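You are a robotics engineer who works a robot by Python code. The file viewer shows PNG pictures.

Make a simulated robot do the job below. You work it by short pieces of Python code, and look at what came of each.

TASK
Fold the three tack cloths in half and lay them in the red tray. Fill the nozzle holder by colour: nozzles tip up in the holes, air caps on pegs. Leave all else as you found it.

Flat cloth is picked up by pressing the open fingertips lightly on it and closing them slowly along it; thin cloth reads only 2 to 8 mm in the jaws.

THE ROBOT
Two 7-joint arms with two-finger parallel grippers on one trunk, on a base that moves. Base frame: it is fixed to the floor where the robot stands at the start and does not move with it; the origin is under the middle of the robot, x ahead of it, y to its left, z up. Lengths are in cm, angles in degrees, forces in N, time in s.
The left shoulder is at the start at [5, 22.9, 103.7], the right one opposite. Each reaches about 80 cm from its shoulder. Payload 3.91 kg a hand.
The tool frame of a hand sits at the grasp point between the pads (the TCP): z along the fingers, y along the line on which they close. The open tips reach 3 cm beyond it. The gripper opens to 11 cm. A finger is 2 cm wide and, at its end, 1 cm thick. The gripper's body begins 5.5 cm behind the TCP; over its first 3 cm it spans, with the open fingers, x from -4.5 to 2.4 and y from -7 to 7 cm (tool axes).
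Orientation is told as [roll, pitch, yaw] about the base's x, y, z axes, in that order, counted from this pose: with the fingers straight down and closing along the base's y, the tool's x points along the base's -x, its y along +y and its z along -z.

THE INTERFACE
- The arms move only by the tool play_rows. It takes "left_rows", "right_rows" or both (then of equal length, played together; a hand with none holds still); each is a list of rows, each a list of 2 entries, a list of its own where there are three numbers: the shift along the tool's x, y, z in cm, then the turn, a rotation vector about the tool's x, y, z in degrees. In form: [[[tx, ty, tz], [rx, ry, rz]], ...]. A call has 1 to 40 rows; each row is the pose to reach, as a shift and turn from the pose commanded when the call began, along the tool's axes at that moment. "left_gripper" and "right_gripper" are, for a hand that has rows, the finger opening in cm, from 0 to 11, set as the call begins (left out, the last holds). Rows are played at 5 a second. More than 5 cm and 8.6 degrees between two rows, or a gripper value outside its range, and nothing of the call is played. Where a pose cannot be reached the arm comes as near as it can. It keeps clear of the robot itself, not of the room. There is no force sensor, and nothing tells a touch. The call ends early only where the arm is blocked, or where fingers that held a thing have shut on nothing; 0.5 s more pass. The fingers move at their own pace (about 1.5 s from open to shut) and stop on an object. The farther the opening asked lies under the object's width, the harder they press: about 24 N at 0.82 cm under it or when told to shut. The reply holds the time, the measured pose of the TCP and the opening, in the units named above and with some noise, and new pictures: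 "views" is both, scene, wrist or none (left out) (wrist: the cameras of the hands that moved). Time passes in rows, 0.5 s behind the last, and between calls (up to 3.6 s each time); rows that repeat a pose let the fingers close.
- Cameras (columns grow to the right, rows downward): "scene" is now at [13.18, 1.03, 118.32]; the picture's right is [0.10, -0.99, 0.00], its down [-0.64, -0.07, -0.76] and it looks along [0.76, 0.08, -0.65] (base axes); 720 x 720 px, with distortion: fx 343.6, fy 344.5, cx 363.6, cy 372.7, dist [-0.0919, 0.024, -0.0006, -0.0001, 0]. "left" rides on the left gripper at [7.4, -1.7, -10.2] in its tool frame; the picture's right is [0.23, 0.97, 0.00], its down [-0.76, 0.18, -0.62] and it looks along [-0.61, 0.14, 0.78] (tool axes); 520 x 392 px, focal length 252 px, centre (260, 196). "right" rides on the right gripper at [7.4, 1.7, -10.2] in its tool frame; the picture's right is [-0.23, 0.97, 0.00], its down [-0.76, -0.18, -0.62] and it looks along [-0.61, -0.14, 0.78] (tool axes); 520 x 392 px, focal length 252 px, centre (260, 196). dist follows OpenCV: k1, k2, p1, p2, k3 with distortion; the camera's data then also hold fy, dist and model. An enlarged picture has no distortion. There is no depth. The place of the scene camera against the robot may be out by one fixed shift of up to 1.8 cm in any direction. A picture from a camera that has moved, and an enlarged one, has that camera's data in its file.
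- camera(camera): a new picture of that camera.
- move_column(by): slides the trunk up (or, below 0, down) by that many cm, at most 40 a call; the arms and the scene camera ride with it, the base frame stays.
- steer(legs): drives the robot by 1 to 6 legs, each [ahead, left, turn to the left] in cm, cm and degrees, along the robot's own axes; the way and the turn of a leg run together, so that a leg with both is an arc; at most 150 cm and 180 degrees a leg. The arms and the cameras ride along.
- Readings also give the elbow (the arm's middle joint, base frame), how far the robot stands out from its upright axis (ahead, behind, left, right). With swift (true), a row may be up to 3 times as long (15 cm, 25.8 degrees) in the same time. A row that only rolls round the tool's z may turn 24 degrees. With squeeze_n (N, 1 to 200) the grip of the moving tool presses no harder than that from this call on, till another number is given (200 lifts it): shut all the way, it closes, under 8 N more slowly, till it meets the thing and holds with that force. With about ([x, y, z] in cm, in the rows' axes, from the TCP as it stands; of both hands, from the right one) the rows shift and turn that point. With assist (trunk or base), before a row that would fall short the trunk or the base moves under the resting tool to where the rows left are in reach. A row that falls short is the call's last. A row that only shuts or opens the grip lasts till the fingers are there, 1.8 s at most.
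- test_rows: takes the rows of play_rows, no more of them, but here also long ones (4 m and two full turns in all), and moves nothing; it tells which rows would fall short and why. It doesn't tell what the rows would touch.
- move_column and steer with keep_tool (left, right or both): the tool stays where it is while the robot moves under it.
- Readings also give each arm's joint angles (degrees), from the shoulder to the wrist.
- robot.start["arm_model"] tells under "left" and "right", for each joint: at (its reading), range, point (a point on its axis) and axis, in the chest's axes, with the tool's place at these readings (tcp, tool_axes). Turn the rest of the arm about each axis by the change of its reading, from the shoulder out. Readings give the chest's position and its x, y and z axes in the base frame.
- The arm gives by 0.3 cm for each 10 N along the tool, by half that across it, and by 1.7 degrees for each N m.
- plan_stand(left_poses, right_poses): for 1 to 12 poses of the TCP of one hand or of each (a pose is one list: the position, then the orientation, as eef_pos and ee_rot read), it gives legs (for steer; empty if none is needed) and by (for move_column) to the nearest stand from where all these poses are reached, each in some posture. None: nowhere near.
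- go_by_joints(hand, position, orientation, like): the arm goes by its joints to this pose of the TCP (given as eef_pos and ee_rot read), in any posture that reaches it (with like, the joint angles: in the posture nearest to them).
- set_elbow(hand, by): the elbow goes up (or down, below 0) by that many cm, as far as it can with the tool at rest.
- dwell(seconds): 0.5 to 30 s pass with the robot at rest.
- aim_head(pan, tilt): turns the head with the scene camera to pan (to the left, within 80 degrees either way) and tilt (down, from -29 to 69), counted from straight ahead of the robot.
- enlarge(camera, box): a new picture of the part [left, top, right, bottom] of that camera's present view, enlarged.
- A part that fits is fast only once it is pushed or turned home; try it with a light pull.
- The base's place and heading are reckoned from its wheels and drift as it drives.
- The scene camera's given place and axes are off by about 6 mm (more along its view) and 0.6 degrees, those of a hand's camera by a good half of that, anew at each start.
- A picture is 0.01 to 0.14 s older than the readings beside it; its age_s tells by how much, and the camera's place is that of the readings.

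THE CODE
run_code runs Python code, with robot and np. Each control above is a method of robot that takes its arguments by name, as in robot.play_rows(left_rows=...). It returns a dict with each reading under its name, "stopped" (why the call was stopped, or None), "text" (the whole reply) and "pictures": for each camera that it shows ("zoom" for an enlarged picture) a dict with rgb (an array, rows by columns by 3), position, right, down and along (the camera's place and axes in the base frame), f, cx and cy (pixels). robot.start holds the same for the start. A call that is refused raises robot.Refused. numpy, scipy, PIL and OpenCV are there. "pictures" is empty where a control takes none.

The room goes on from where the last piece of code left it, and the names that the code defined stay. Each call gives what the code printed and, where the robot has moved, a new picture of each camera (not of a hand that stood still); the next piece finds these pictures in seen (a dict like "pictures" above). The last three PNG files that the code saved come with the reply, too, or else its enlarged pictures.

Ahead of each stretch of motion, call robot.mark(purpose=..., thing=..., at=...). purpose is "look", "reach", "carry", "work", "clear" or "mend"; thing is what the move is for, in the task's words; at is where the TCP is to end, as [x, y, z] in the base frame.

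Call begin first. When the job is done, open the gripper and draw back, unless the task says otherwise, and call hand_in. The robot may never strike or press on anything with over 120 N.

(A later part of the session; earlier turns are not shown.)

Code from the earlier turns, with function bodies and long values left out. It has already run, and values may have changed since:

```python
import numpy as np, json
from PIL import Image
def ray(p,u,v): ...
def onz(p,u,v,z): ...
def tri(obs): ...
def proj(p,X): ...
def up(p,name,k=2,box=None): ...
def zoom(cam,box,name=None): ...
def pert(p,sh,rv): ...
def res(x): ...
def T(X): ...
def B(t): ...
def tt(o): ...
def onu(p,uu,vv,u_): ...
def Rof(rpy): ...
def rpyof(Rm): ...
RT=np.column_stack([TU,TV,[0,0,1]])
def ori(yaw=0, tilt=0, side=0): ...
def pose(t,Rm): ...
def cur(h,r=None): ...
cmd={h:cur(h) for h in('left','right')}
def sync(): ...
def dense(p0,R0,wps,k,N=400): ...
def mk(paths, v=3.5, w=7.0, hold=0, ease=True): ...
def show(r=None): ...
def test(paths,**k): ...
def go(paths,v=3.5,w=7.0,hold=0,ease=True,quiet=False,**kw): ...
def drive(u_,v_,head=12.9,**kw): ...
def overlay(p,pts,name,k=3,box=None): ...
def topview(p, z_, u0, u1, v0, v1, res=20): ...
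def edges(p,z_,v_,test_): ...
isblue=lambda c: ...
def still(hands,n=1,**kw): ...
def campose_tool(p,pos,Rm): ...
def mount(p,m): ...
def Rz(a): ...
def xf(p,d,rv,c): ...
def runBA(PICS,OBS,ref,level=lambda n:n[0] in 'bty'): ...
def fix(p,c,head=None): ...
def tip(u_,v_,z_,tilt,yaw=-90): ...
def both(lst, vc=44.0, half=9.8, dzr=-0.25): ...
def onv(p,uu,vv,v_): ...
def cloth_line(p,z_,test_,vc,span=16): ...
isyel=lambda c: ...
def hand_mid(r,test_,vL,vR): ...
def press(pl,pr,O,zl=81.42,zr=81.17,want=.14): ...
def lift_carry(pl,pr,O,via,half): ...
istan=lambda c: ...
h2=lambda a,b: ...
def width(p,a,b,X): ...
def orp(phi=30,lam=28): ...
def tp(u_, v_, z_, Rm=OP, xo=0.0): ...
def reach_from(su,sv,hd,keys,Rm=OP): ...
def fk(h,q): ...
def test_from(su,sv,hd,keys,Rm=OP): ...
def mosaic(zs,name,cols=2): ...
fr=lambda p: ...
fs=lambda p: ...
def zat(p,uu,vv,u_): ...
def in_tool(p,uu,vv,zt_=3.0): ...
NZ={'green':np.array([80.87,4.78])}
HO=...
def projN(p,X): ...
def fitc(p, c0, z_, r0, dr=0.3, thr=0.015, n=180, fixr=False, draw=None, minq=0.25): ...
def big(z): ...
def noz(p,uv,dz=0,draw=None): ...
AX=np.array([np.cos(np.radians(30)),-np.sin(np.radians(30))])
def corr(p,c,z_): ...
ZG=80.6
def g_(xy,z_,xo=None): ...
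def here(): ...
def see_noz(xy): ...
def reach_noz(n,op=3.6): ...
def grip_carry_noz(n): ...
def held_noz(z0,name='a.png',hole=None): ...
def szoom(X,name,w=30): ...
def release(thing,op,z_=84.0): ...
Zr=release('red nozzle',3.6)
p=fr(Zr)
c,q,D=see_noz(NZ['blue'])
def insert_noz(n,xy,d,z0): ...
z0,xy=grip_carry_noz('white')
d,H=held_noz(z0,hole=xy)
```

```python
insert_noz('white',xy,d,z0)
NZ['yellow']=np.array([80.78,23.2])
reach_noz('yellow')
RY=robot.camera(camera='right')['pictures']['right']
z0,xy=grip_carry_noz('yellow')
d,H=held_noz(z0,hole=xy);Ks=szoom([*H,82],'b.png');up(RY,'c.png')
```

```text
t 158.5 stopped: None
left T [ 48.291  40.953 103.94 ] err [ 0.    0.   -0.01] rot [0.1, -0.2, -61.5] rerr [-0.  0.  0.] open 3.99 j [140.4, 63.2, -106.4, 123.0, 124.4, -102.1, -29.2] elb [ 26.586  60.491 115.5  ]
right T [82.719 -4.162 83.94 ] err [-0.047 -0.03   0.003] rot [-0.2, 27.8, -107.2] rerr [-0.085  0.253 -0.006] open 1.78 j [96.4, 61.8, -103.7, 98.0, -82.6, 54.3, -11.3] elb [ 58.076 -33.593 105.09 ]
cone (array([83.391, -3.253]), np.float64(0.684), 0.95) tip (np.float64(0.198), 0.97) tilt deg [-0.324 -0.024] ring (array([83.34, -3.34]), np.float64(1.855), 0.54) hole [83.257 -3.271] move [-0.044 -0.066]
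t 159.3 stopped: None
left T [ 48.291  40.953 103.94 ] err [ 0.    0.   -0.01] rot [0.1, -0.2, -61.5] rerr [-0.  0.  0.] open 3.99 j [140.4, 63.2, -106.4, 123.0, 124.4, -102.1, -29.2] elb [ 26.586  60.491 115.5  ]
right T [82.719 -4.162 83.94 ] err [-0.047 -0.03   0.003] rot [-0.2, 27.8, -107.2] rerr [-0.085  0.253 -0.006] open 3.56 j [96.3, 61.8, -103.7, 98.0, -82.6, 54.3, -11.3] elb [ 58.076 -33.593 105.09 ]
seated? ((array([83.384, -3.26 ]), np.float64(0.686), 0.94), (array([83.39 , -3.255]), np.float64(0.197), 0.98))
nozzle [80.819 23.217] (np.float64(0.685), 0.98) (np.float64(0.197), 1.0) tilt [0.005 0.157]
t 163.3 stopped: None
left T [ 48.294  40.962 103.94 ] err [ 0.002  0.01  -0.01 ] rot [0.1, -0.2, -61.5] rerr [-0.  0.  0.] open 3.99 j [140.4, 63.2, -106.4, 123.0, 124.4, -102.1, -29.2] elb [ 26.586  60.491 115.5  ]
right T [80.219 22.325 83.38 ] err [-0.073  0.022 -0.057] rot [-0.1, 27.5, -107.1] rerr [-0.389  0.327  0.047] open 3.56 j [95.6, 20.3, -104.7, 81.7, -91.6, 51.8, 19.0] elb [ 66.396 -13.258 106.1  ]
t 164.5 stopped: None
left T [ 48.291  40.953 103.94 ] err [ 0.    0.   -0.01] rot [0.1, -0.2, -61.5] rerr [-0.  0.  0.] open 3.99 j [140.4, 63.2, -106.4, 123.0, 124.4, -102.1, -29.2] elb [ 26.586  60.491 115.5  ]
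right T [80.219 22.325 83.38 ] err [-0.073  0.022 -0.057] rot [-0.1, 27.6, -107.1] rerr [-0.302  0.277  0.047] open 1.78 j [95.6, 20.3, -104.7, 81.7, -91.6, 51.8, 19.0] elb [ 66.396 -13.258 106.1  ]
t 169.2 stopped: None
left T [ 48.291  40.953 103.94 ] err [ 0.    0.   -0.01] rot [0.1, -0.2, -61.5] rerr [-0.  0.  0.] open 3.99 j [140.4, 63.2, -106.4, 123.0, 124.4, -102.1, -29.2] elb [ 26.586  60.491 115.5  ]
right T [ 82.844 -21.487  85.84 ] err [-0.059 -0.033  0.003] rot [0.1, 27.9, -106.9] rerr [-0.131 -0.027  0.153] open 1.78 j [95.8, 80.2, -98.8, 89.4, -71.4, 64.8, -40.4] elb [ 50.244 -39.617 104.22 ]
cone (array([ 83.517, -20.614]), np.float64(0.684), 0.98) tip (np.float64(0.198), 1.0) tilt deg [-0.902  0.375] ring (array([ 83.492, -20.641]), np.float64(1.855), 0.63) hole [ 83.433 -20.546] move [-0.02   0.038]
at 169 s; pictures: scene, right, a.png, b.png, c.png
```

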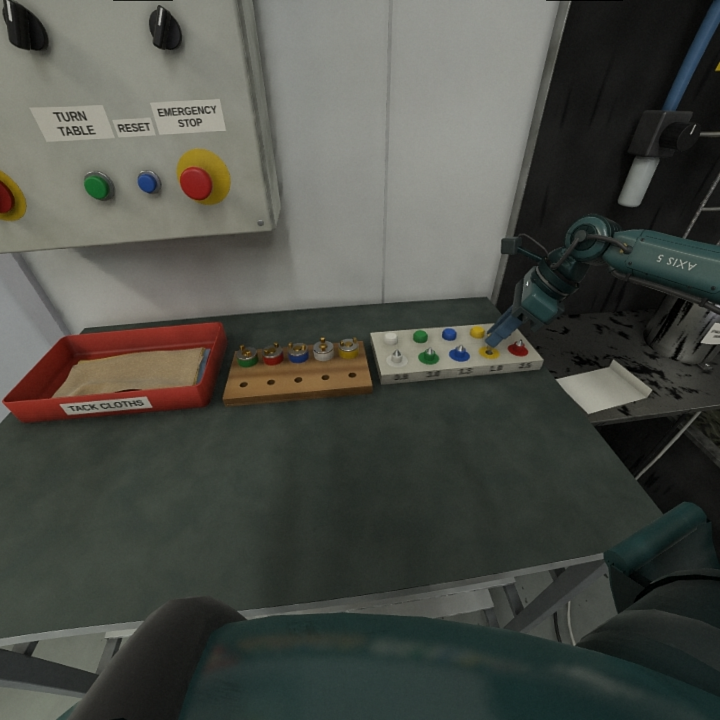

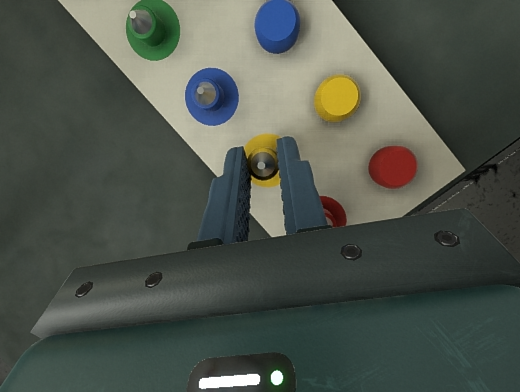

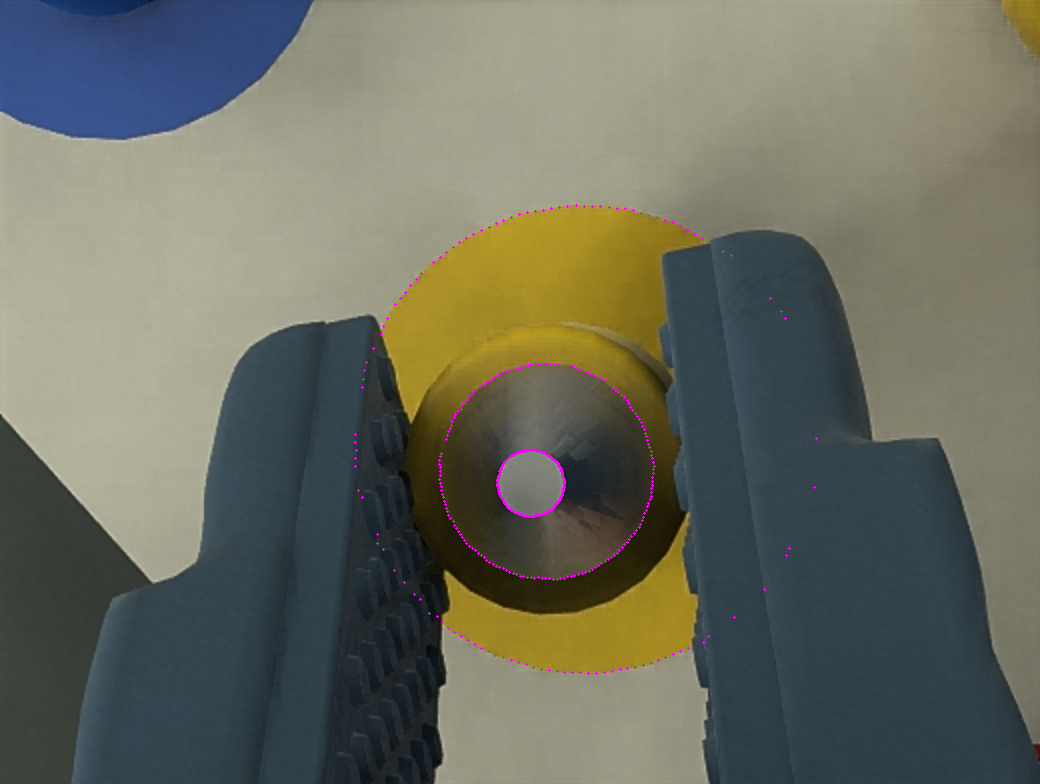

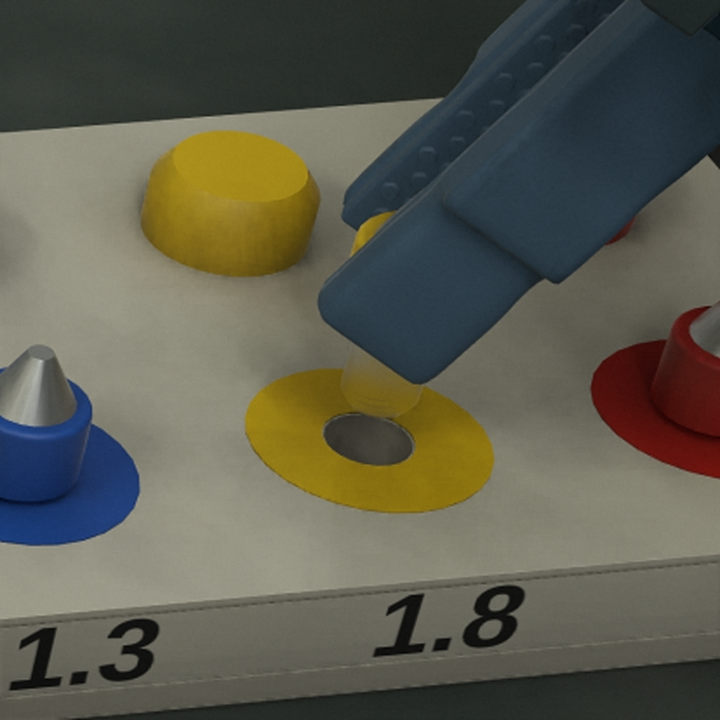

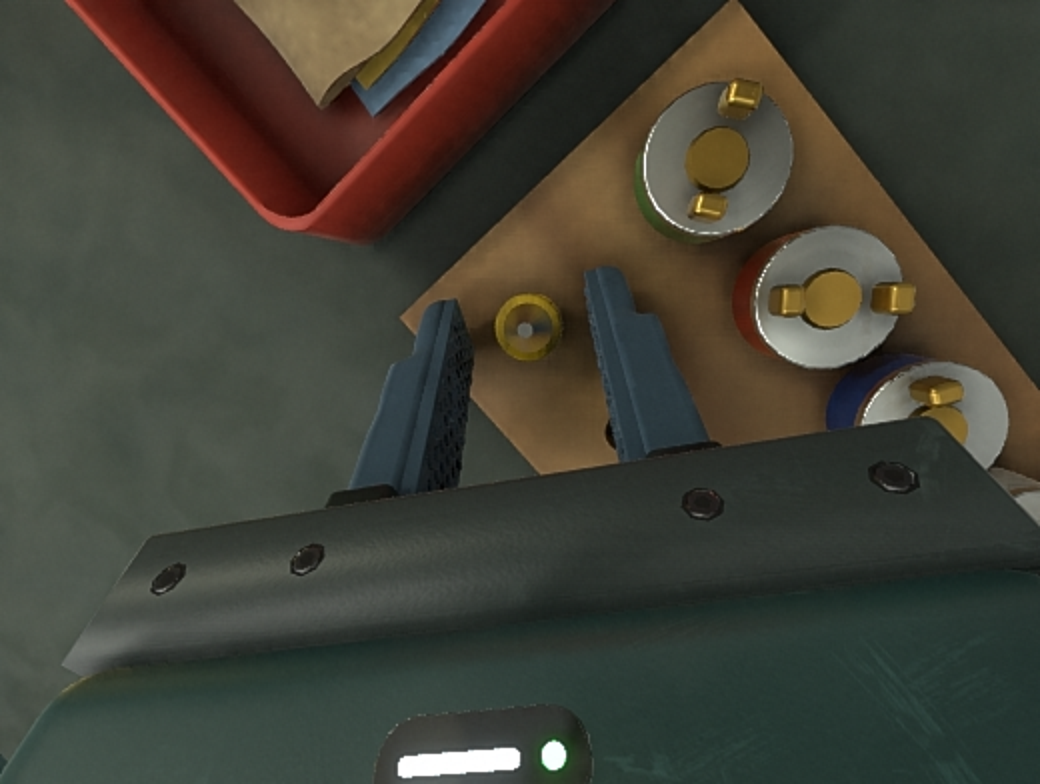

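```python
def zoom_at(X,w=48):
    p0=fr(robot.camera(camera='right')['pictures']['right']);u,v=proj(p0,B(X));h=w*.75
    u=np.clip(u,w,520-w);v=np.clip(v,h,392-h);return zoom('right',[u-w,v-h,u+w,v+h])
Ds=[]
for n in('yellow','red','blue'):
    g0=HO[n]+[5.8,0];Z_=zoom_at([*g0,81.5]);p=fr(Z_);D=big(Z_)
    top=fitc(p,g0,82.2,1.04,dr=.3,thr=.012,draw=D);base=fitc(p,top[0],80.75,1.35,dr=.2,thr=.012,draw=D)
    print(n,'top',corr(p,top[0],82.2)-HO[n],top[1:],'base',corr(p,base[0],80.75)-HO[n],base[1:],'cam',T(p['position']));Ds.append(D[::2,::2])
mosaic(Ds,'c.png')
insert_noz('yellow',xy,d,z0)
for n in('yellow','red'):
    g0=HO[n]+[5.8,0];Z_=zoom_at([*g0,81.5]);p=fr(Z_)
    top=fitc(p,g0,82.2,1.04,dr=.3,thr=.012);base=fitc(p,top[0],80.75,1.35,dr=.2,thr=.012)
    print(n,'top',corr(p,top[0],82.2)-HO[n],top[1:],'base',corr(p,base[0],80.75)-HO[n],base[1:],'cam',T(p['position']))
p=fr(RY)
for n,uv in(('green',(358.7,79.5)),('red',(416,149))):
    c=fitc(p,onz(p,*uv,82.3)@RT,82.3,1.9,dr=.3,thr=.04);print(n,corr(p,c[0],82.3),c[1:],corr(p,(onz(p,*uv,82.47)@RT),82.47))
```

```text
yellow top [ 5.802 -0.032] (np.float64(1.063), 0.99) base [ 5.871 -0.013] (np.float64(1.357), 0.56) cam [ 85.08  -20.624  98.301]
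red top [5.734 0.126] (np.float64(1.065), 0.94) base [5.796 0.083] (np.float64(1.354), 0.57) cam [ 85.08  -20.624  98.301]
blue top [ 5.868 -0.179] (np.float64(1.063), 0.89) base [ 5.927 -0.102] (np.float64(1.35), 0.56) cam [ 85.08  -20.624  98.301]
t 170.8 stopped: None
left T [ 48.291  40.953 103.94 ] err [ 0.    0.   -0.01] rot [0.1, -0.2, -61.5] rerr [-0.  0.  0.] open 3.99 j [140.4, 63.2, -106.4, 123.0, 124.4, -102.1, -29.2] elb [ 26.586  60.491 115.5  ]
right T [ 82.886 -21.435  83.98 ] err [ 0.004 -0.02   0.043] rot [0.1, 27.9, -107.0] rerr [-0.131 -0.027  0.053] open 1.78 j [93.5, 79.9, -99.5, 89.2, -71.2, 61.9, -41.3] elb [ 50.463 -39.554 103.91 ]
cone (array([ 83.513, -20.548]), np.float64(0.683), 0.99) tip (np.float64(0.197), 1.0) tilt deg [-0.765  0.335] ring (array([ 83.485, -20.624]), np.float64(1.854), 0.57) hole [ 83.403 -20.554] move [-0.04  -0.037]
t 171.6 stopped: None
left T [ 48.291  40.953 103.94 ] err [ 0.    0.   -0.01] rot [0.1, -0.2, -61.5] rerr [-0.  0.  0.] open 3.99 j [140.4, 63.2, -106.4, 123.0, 124.4, -102.1, -29.2] elb [ 26.586  60.491 115.5  ]
right T [ 82.886 -21.435  83.96 ] err [ 0.004 -0.02   0.023] rot [0.0, 27.9, -107.0] rerr [-0.087  0.05   0.1  ] open 3.6 j [93.5, 79.9, -99.5, 89.1, -71.2, 61.9, -41.3] elb [ 50.463 -39.554 103.91 ]
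seated? ((array([ 83.511, -20.556]), np.float64(0.688), 0.99), (array([ 83.514, -20.555]), np.float64(0.198), 1.0))
yellow top [ 5.755 -0.039] (np.float64(1.059), 0.99) base [ 5.83  -0.019] (np.float64(1.353), 0.57) cam [ 85.086 -20.554  96.401]
red top [5.684 0.139] (np.float64(1.06), 0.96) base [5.752 0.086] (np.float64(1.35), 0.62) cam [ 85.086 -20.554  96.401]
green [87.016 23.164] (np.float64(1.774), 0.73) [86.963 23.176]
red [86.988 18.735] (np.float64(1.773), 0.67) [86.999 18.741]
at 172 s; pictures: scene, right, c.png, a.png
```

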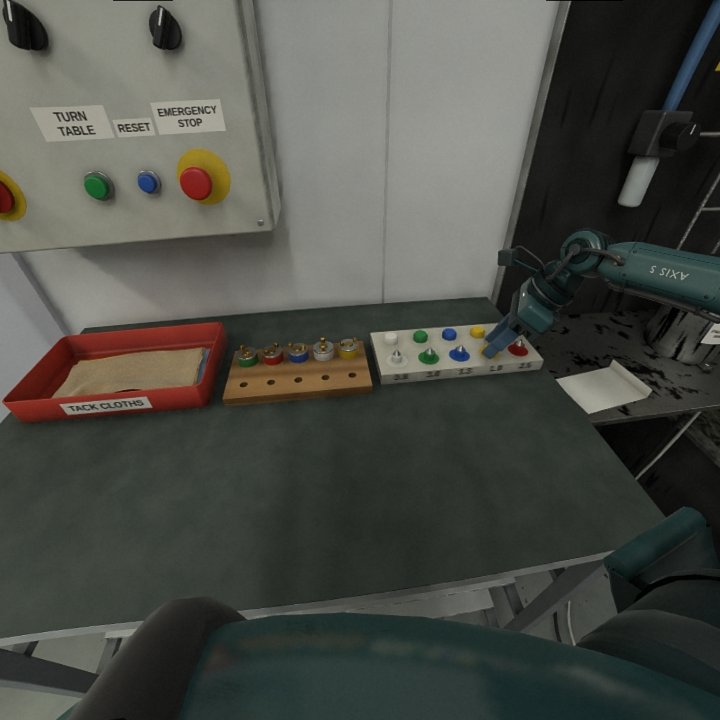

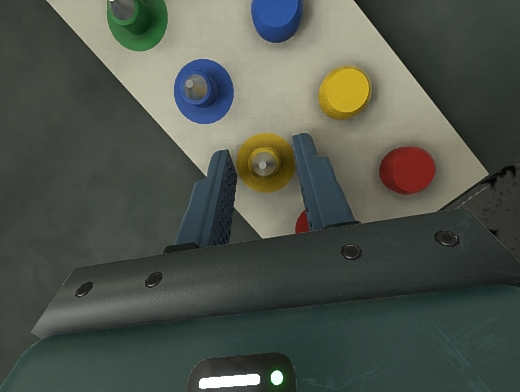

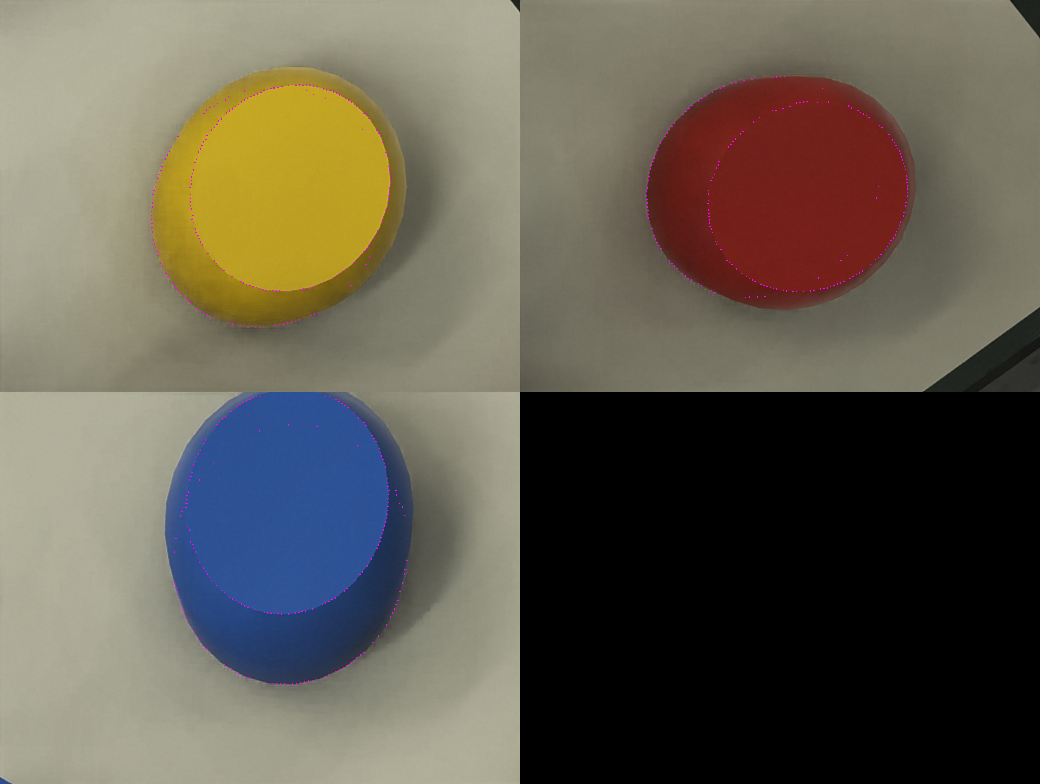

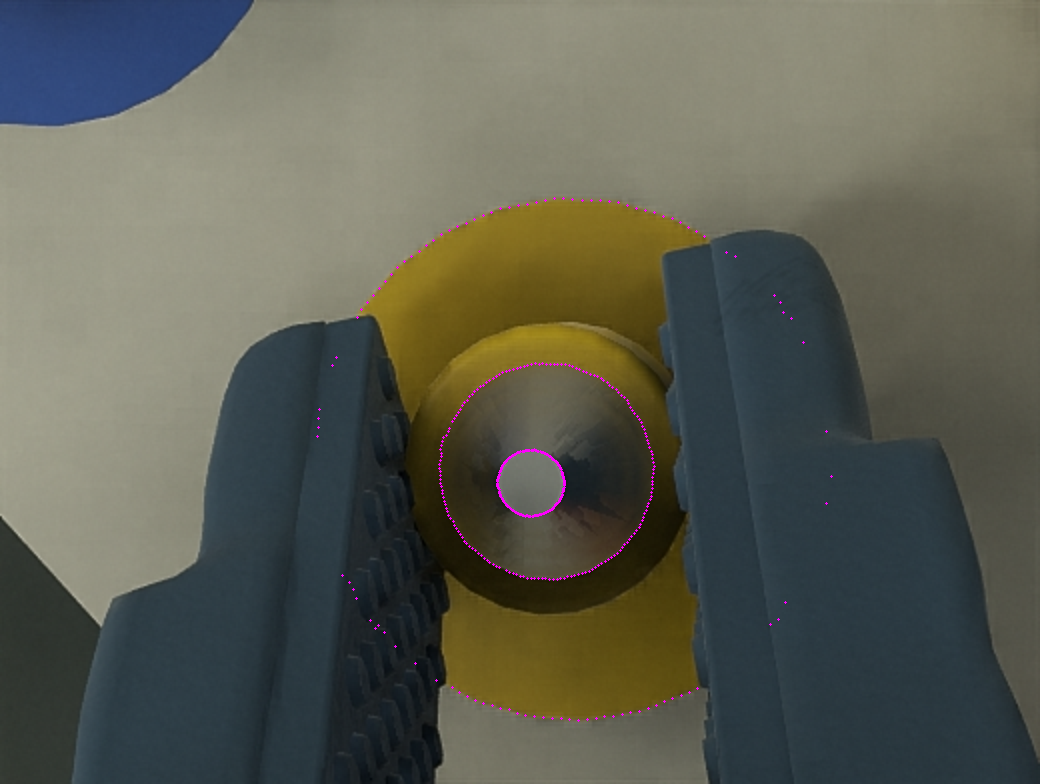

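```python
HO.update(white=np.array([83.255,-3.26]),blue=np.array([83.36,-14.77]),yellow=np.array([83.42,-20.55]))
PEG={n:HO[n]+[5.97,.055] for n in HO}
CP=dict(yellow=np.array([87.08,4.9]),white=np.array([87.08,9.47]),blue=np.array([87.07,14.06]),red=np.array([87.06,18.65]),green=np.array([87.06,23.22]))
ZC=80.7
def hover_cap(n,op=4.8):
    robot.mark(purpose='reach',thing=n+' air cap',at=[float(a) for a in g_(CP[n],ZC)[0]])
    h=here();d=CP[n]-h[:2];e=d/np.linalg.norm(d)
    wps=[g_(h[:2],83.8),g_(h[:2]+2.5*e,85.6),g_(CP[n]-3.5*e,85.2),g_(CP[n],83.8)]
    go({'right':wps},v=3.5,right_gripper=op)
hover_cap('yellow')
Z_=zoom_at([*CP['yellow'],82],60);p=fr(Z_);D=big(Z_)
a=fitc(p,CP['yellow']+.11*AX,81.85,1.8,dr=.35,thr=.015,draw=D);b=fitc(p,a[0],82.1,.72,dr=.15,thr=.015,draw=D)
print(corr(p,a[0],81.85),a[1:],corr(p,b[0],82.1),b[1:]);Image.fromarray(D).save('a.png');Sb2=zoom('scene',[380,290,550,460],'b.png')
```

```text
t 174.2 stopped: None
left T [ 48.303  40.96  103.95 ] err [0.012 0.008 0.   ] rot [0.1, -0.2, -61.5] rerr [-0.  0.  0.] open 3.99 j [140.5, 63.1, -106.3, 122.8, 124.5, -102.2, -29.2] elb [ 26.581  60.472 115.4  ]
right T [86.457  4.01  86.61 ] err [-0.095  0.023 -0.027] rot [0.0, 27.5, -107.1] rerr [-0.433  0.25   0.   ] open 4.79 j [99.1, 45.7, -103.9, 85.7, -79.6, 55.8, -7.4] elb [ 62.862 -26.493 106.8  ]
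[87.251  4.931] (np.float64(1.816), 0.87) [87.233  4.946] (np.float64(0.693), 0.96)
at 174 s; pictures: scene, right, a.png, b.png
```

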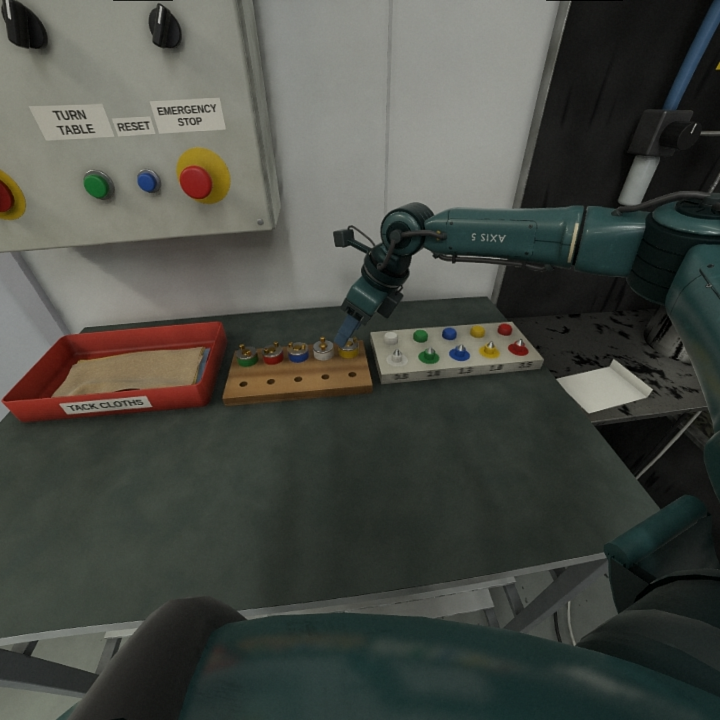

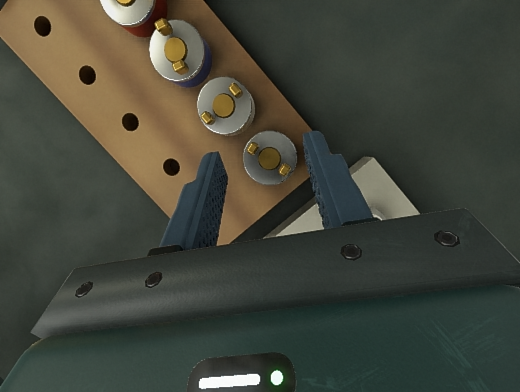

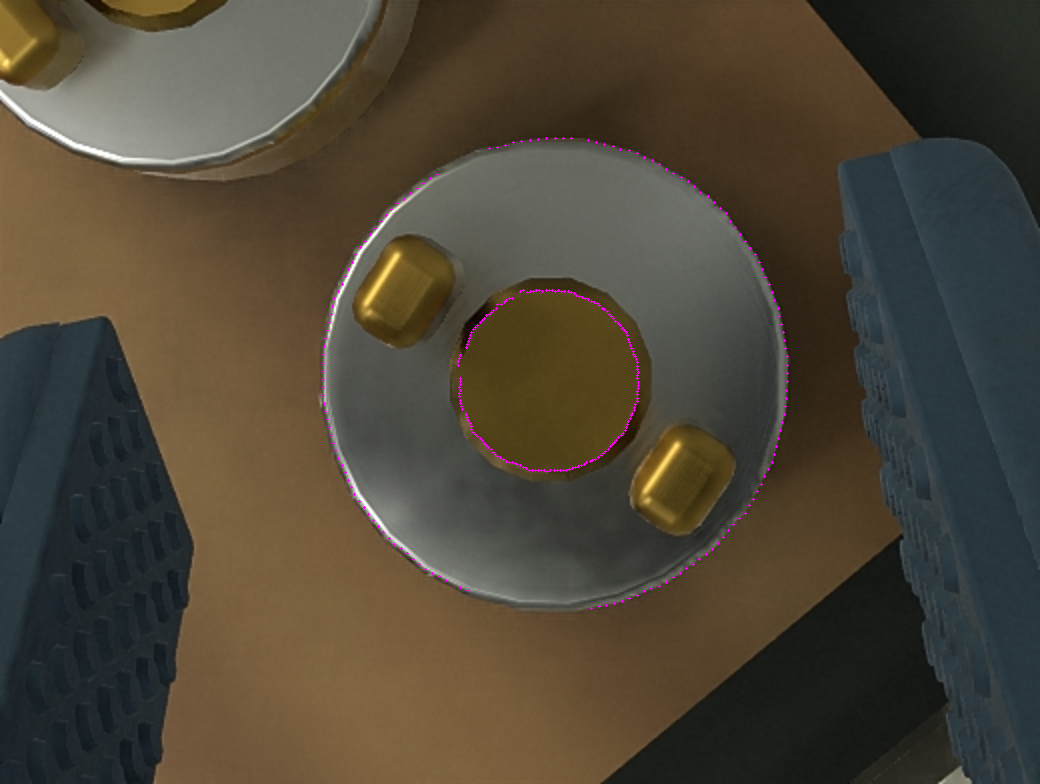

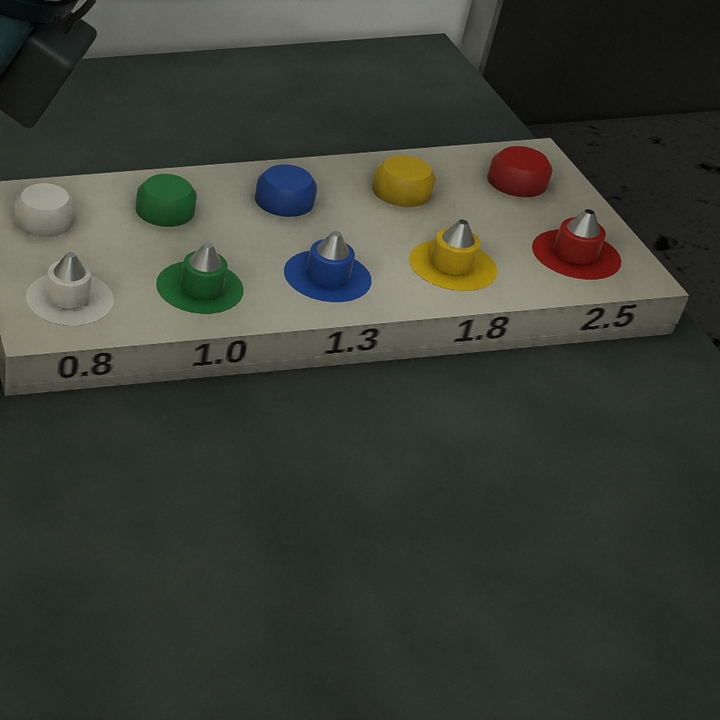

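```python
def see_cap(xy,dz=0,name='a.png'):
    Z_=zoom_at([*xy,82+dz],60);p=fr(Z_);D=big(Z_)
    a=fitc(p,np.array(xy)+.11*AX,81.85+dz,1.815,dr=.35,thr=.015,draw=D);b=fitc(p,a[0],82.1+dz,.693,dr=.12,thr=.015,draw=D)
    ca,cb=corr(p,a[0],81.85+dz),corr(p,b[0],82.1+dz);print('cap',ca,a[1:],'disc',cb,b[1:]);Image.fromarray(D).save(name)
    assert b[2]>.6 and np.linalg.norm(ca-cb)<.1
    return (ca+cb)/2
def err(): return T(cur('right')[0]-cmd['right'][0])
def grip_carry_cap(n,c):
    CP[n]=c;cc=c-err()[:2]
    go({'right':[g_(cc,ZC)]},v=1.3)
    assert abs(err()[2])<.15
    r=still(['right'],1,right_gripper=0,squeeze_n=15);assert 3.2<r['right_opening']<3.9
    z0=cur('right')[0][2];H=PEG[n];e=(H-c)/np.linalg.norm(H-c)
    robot.mark(purpose='carry',thing=n+' air cap',at=[float(a) for a in g_(H,ZC+.3)[0]])
    k=min(4.5,np.linalg.norm(H-c)/3)
    go({'right':[g_(cc,ZC+.9),g_(cc,ZC+2.0),g_(cc+k*e,ZC+4.4),g_(H-2.2*e,ZC+4.4),g_(H,ZC+3.1),g_(H,ZC+2.2)]},v=2.6)
    return z0,H
def see_peg(n):
    Z_=zoom_at([*PEG[n],81.5]);p=fr(Z_);top=fitc(p,PEG[n],81.72,1.08,dr=.3,thr=.012)
    print(n,'peg seen - assumed',corr(p,top[0],81.72)-PEG[n],top[1:])
c=see_cap(CP['yellow']+[.15,0])
z0,xy=grip_carry_cap('yellow',c)
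c=see_cap(xy,cur('right')[0][2]-z0);d=PEG['yellow']-c;print('move',d);see_peg('blue');see_peg('green')
Ks=szoom([*xy,82],'b.png',35)
```

```text
cap [87.25  4.93] (np.float64(1.817), 0.87) disc [87.234  4.945] (np.float64(0.692), 0.97)
t 175.3 stopped: None
left T [ 48.291  40.953 103.94 ] err [ 0.    0.   -0.01] rot [0.1, -0.2, -61.5] rerr [-0.  0.  0.] open 3.99 j [140.5, 63.1, -106.3, 122.9, 124.5, -102.2, -29.2] elb [ 26.581  60.472 115.4  ]
right T [86.78   3.987 83.53 ] err [-0.029 -0.013 -0.007] rot [0.0, 27.6, -107.1] rerr [-0.346  0.2    0.   ] open 4.79 j [95.6, 45.2, -104.5, 84.5, -81.1, 52.6, -8.2] elb [ 63.153 -26.252 105.4  ]
t 176.1 stopped: None
left T [ 48.291  40.953 103.94 ] err [ 0.    0.   -0.01] rot [0.1, -0.2, -61.5] rerr [-0.  0.  0.] open 3.99 j [140.5, 63.1, -106.3, 122.8, 124.6, -102.2, -29.2] elb [ 26.581  60.472 115.4  ]
right T [86.771  3.989 83.53 ] err [-0.039 -0.011 -0.007] rot [0.0, 27.6, -107.0] rerr [-0.347  0.2    0.1  ] open 3.53 j [95.6, 45.2, -104.5, 84.5, -81.1, 52.6, -8.2] elb [ 63.153 -26.252 105.4  ]
t 179.3 stopped: None
left T [ 48.291  40.953 103.94 ] err [ 0.    0.   -0.01] rot [0.1, -0.2, -61.5] rerr [-0.  0.  0.] open 3.99 j [140.3, 63.2, -106.4, 123.1, 124.3, -102.0, -29.2] elb [ 26.574  60.484 115.5  ]
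right T [ 88.825 -21.441  85.78 ] err [-0.037 -0.032  0.043] rot [0.1, 28.0, -106.9] rerr [-0.044 -0.077  0.153] open 3.53 j [93.8, 69.2, -97.9, 71.8, -67.1, 66.3, -47.6] elb [ 55.21  -36.251 104.39 ]
cap [ 89.327 -20.542] (np.float64(1.831), 0.77) disc [ 89.322 -20.55 ] (np.float64(0.693), 1.0)
move [0.065 0.051]
blue peg seen - assumed [ 0.086 -0.   ] (np.float64(1.097), 0.98)
green peg seen - assumed [0.137 0.029] (np.float64(1.096), 0.81)
at 179 s; pictures: scene, right, a.png, b.png
```

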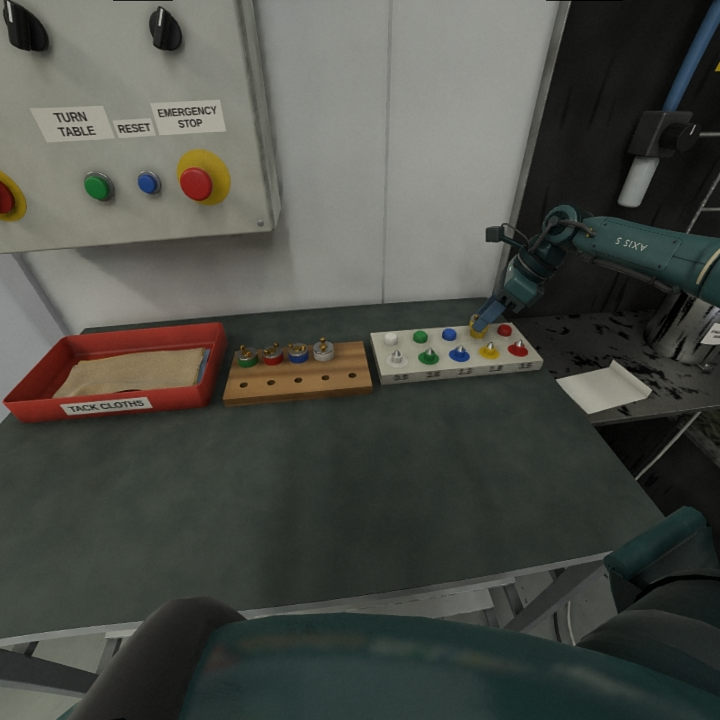

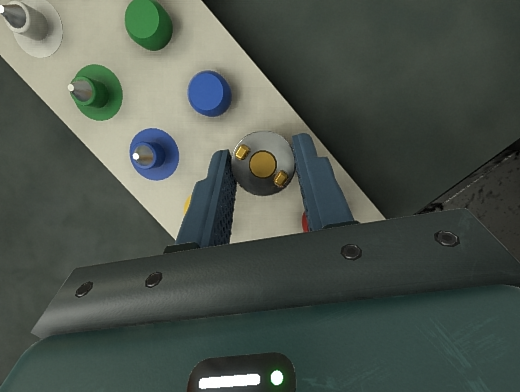

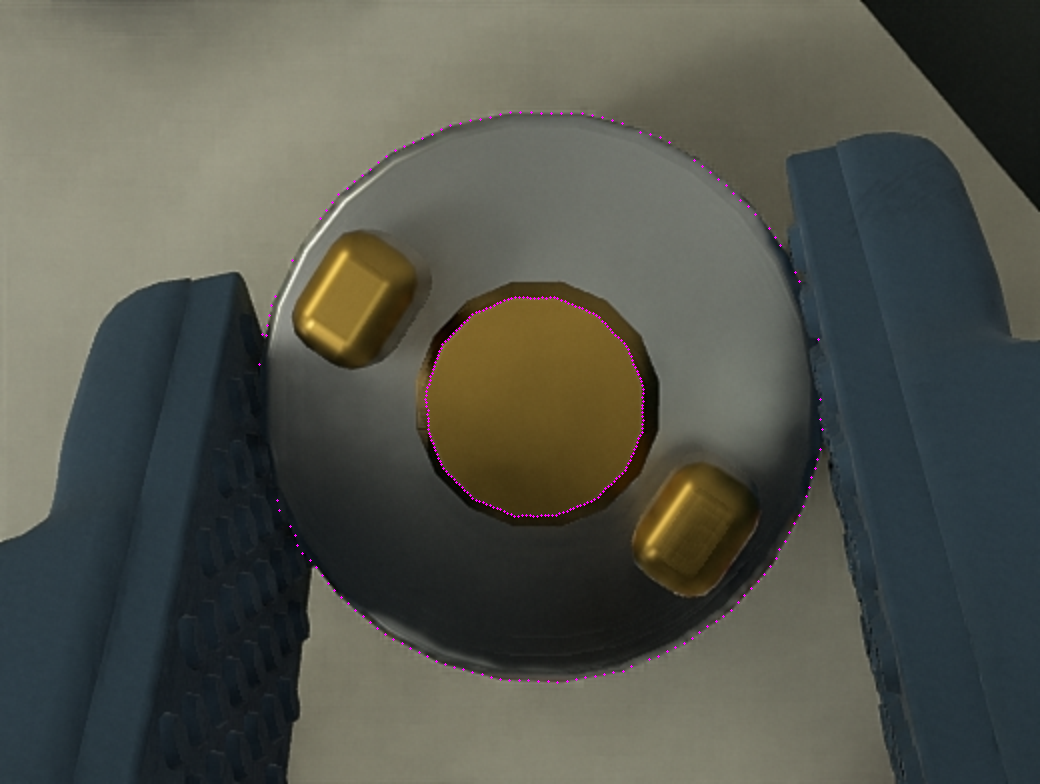

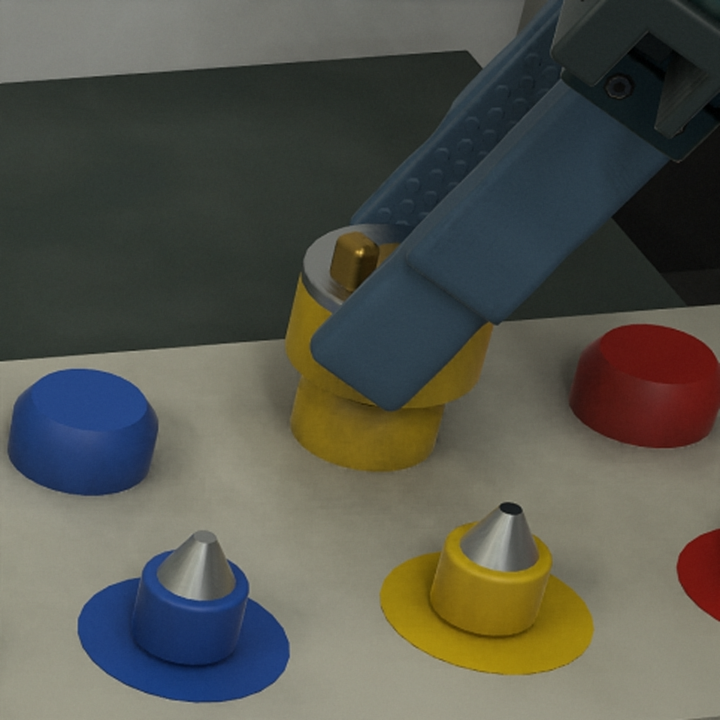

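```python
xy=xy+np.array([.10,.02])
r=go({'right':[g_(xy,ZC+1.9),g_(xy,ZC+.35)]},v=.5)
c=see_cap(xy,cur('right')[0][2]-z0);Ks=szoom([*xy,82],'b.png',35)
```

```text
t 181.0 stopped: None
left T [ 48.291  40.953 103.94 ] err [ 0.    0.   -0.01] rot [0.1, -0.2, -61.5] rerr [-0.  0.  0.] open 3.99 j [140.3, 63.2, -106.4, 123.1, 124.3, -102.0, -29.2] elb [ 26.574  60.484 115.5  ]
right T [ 88.967 -21.402  83.94 ] err [ 0.005 -0.013  0.053] rot [0.1, 27.9, -107.0] rerr [-0.131 -0.027  0.053] open 3.53 j [91.4, 68.6, -98.0, 71.0, -66.6, 64.1, -48.7] elb [ 55.443 -36.088 103.92 ]
cap [ 89.452 -20.505] (np.float64(1.787), 0.78) disc [ 89.487 -20.514] (np.float64(0.695), 0.99)
at 181 s; pictures: scene, right, a.png, b.png
```

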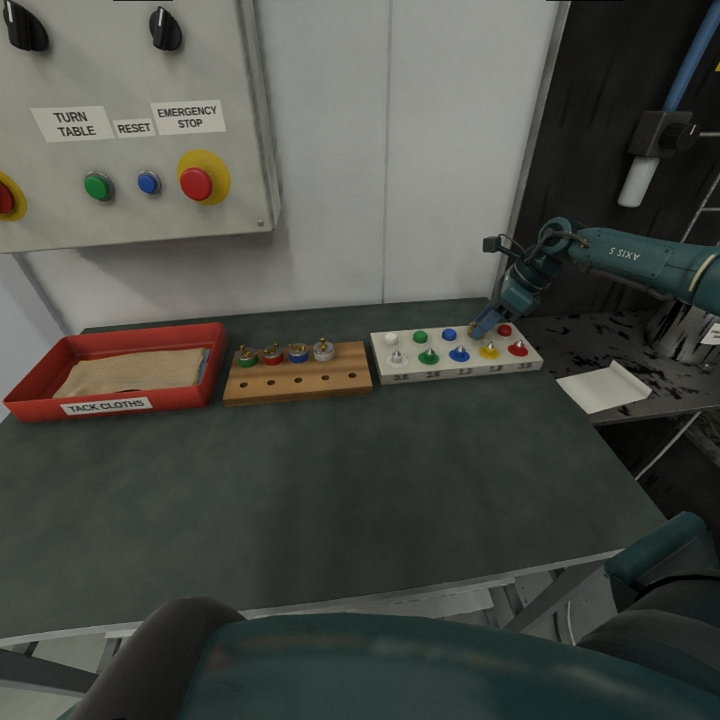

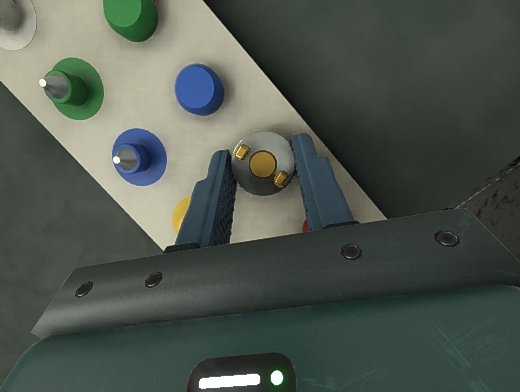

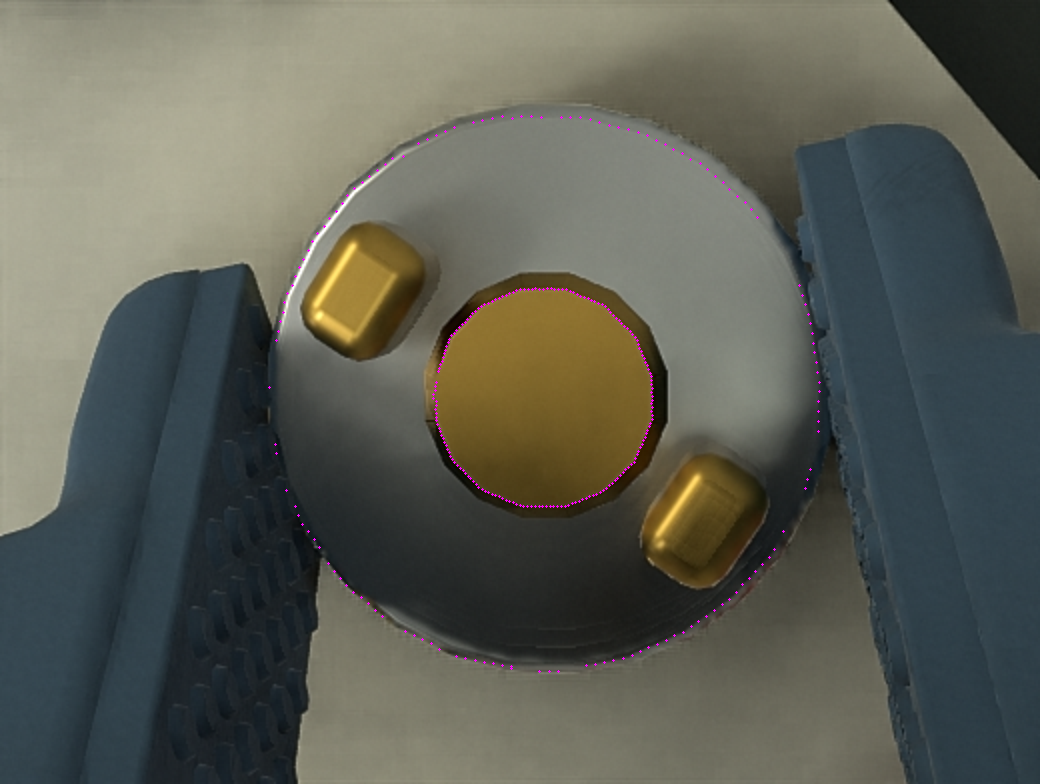

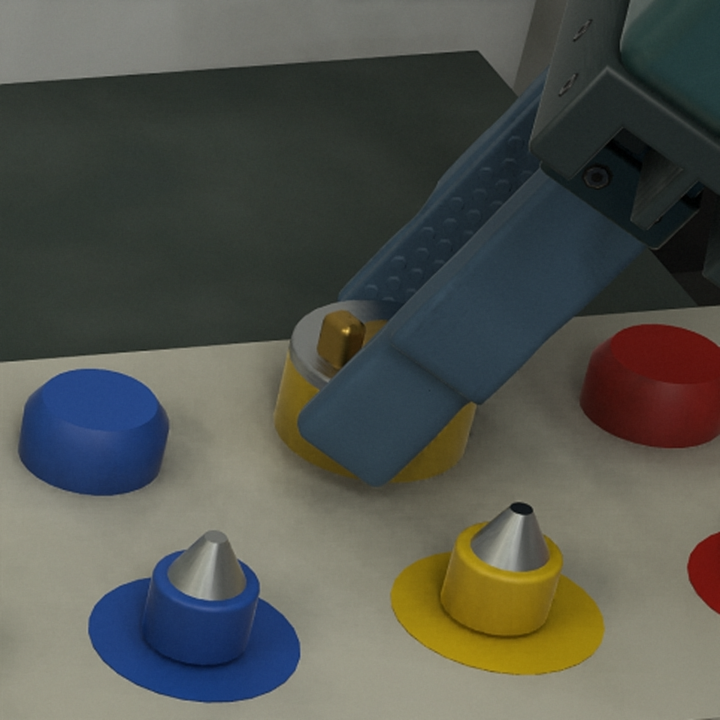

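```python
r=go({'right':[g_(xy,ZC+.1)]},ease=False)
c=see_cap(xy,cur('right')[0][2]-z0);Ks=szoom([*xy,82],'b.png',35)
```

```text
t 181.4 stopped: None
left T [ 48.264  40.969 103.95 ] err [-0.027  0.016  0.   ] rot [0.1, -0.2, -61.5] rerr [-0.  0.  0.] open 3.99 j [140.3, 63.2, -106.4, 123.1, 124.3, -102.0, -29.2] elb [ 26.574  60.484 115.5  ]
right T [ 88.967 -21.402  83.94 ] err [ 0.005 -0.013  0.303] rot [0.1, 28.0, -106.9] rerr [-0.044 -0.077  0.153] open 3.53 j [91.3, 68.6, -98.0, 71.0, -66.6, 64.0, -48.8] elb [ 55.443 -36.088 103.92 ]
cap [ 89.45  -20.503] (np.float64(1.786), 0.81) disc [ 89.484 -20.512] (np.float64(0.695), 0.99)
at 181 s; pictures: scene, a.png, b.png
```

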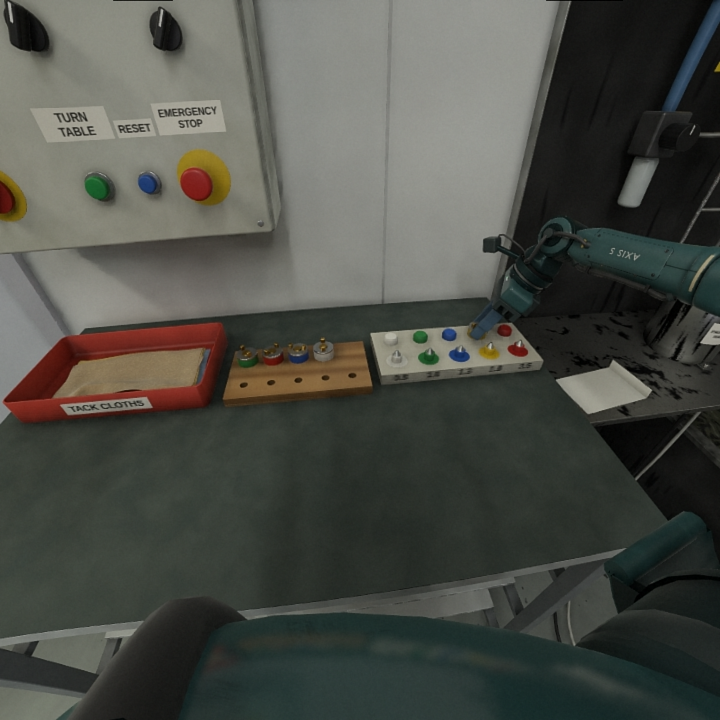

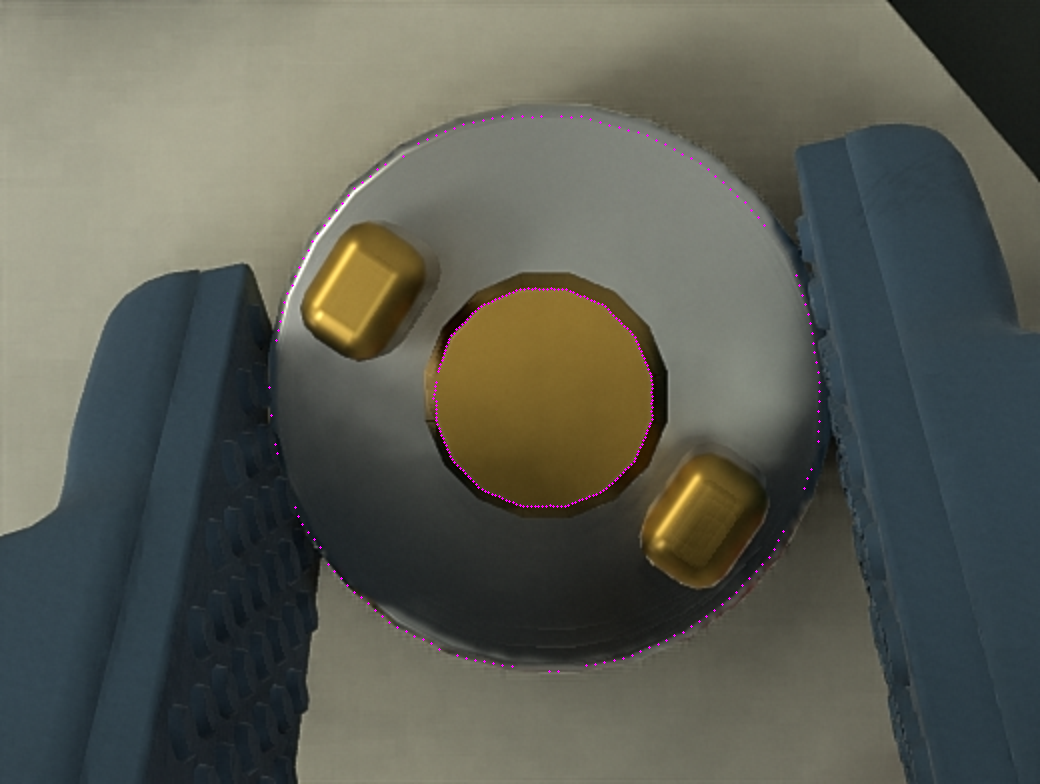

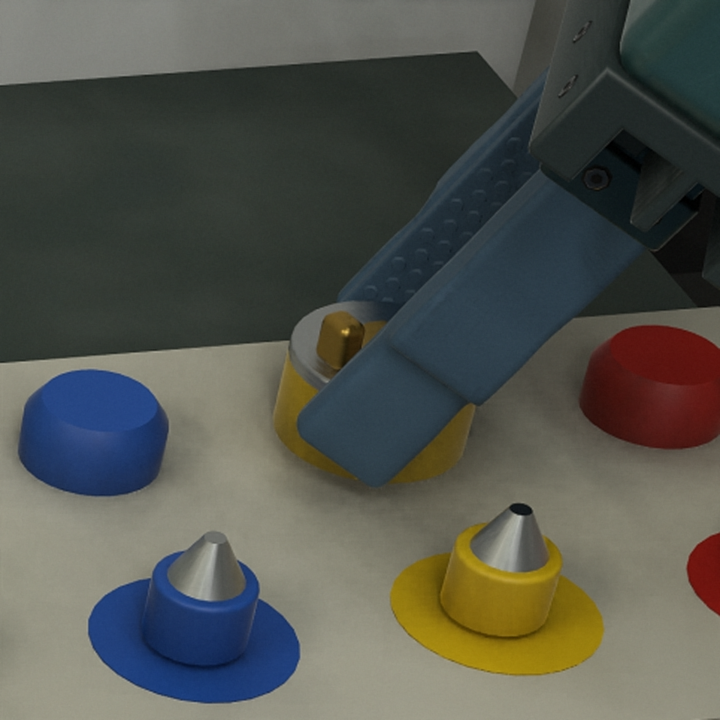

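```python
Zr=release('yellow air cap',4.8)
PEG={n:HO[n]+[6.0,.03] for n in HO}
CP.update(white=np.array([87.22,9.5]),blue=np.array([87.2,14.08]),red=np.array([87.18,18.67]),green=np.array([87.18,23.24]))
hover_cap('white');c=see_cap(CP['white'])
z0,xy=grip_carry_cap('white',c)
c=see_cap(xy,cur('right')[0][2]-z0);d=PEG['white']-c;print('move',d)
Ks=szoom([*xy,82],'b.png',35);Sb2=zoom('scene',[440,290,540,390],'c.png')
```

```text
t 182.0 stopped: None
left T [ 48.284  40.964 103.94 ] err [-0.008  0.012 -0.01 ] rot [0.1, -0.2, -61.5] rerr [-0.  0.  0.] open 3.99 j [140.3, 63.2, -106.4, 123.1, 124.3, -102.0, -29.2] elb [ 26.574  60.484 115.5  ]
right T [ 88.977 -21.404  83.65 ] err [ 0.015 -0.016  0.013] rot [0.1, 28.0, -106.9] rerr [-0.044 -0.077  0.153] open 4.85 j [91.0, 68.6, -98.0, 71.0, -66.5, 63.6, -48.9] elb [ 55.452 -36.091 103.79 ]
t 184.8 stopped: None
left T [ 48.291  40.953 103.94 ] err [ 0.    0.   -0.01] rot [0.1, -0.2, -61.5] rerr [-0.  0.  0.] open 3.99 j [140.8, 63.0, -106.7, 122.8, 124.6, -102.1, -29.3] elb [ 26.551  60.386 115.5  ]
right T [86.676  8.638 86.58 ] err [-0.016  0.051 -0.057] rot [0.1, 27.6, -107.0] rerr [-0.391  0.123  0.053] open 4.85 j [98.2, 38.6, -103.1, 81.9, -81.0, 55.5, -3.4] elb [ 64.408 -22.969 106.81 ]
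cap [87.223  9.501] (np.float64(1.816), 0.91) disc [87.203  9.512] (np.float64(0.691), 0.98)
t 186.0 stopped: None
left T [ 48.294  40.962 103.93 ] err [ 0.002  0.01  -0.02 ] rot [0.1, -0.2, -61.5] rerr [-0.  0.  0.] open 3.99 j [140.7, 63.1, -106.8, 123.0, 124.5, -102.0, -29.3] elb [ 26.551  60.386 115.5  ]
right T [86.612  8.539 83.47 ] err [-0.089 -0.002 -0.067] rot [0.1, 27.7, -107.0] rerr [-0.304  0.073  0.053] open 4.85 j [95.5, 38.4, -104.9, 81.8, -82.5, 51.7, -3.4] elb [ 64.6  -22.89 105.59]
t 187.0 stopped: None
left T [ 48.291  40.953 103.94 ] err [ 0.    0.   -0.01] rot [0.1, -0.2, -61.5] rerr [-0.  0.  0.] open 3.99 j [140.7, 63.1, -106.8, 123.0, 124.5, -102.0, -29.3] elb [ 26.551  60.386 115.5  ]
right T [86.6    8.532 83.48 ] err [-0.101 -0.009 -0.057] rot [0.1, 27.7, -107.0] rerr [-0.304  0.073  0.053] open 3.63 j [95.5, 38.5, -104.9, 81.8, -82.5, 51.7, -3.4] elb [ 64.6  -22.89 105.59]
t 189.2 stopped: None
left T [ 48.291  40.953 103.95 ] err [0. 0. 0.] rot [0.1, -0.2, -61.5] rerr [-0.  0.  0.] open 3.99 j [140.8, 63.1, -106.7, 122.9, 124.6, -102.0, -29.3] elb [ 26.551  60.386 115.5  ]
right T [88.699 -4.208 85.69 ] err [-0.028 -0.064 -0.047] rot [0.1, 27.8, -107.0] rerr [-0.217  0.023  0.053] open 3.63 j [96.8, 54.0, -102.4, 81.4, -75.1, 57.5, -21.7] elb [ 60.65  -30.284 105.61 ]
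cap [89.265 -3.206] (np.float64(1.829), 0.84) disc [89.257 -3.212] (np.float64(0.691), 1.0)
move [-0.006 -0.021]
at 189 s; pictures: scene, right, a.png, b.png, c.png
```

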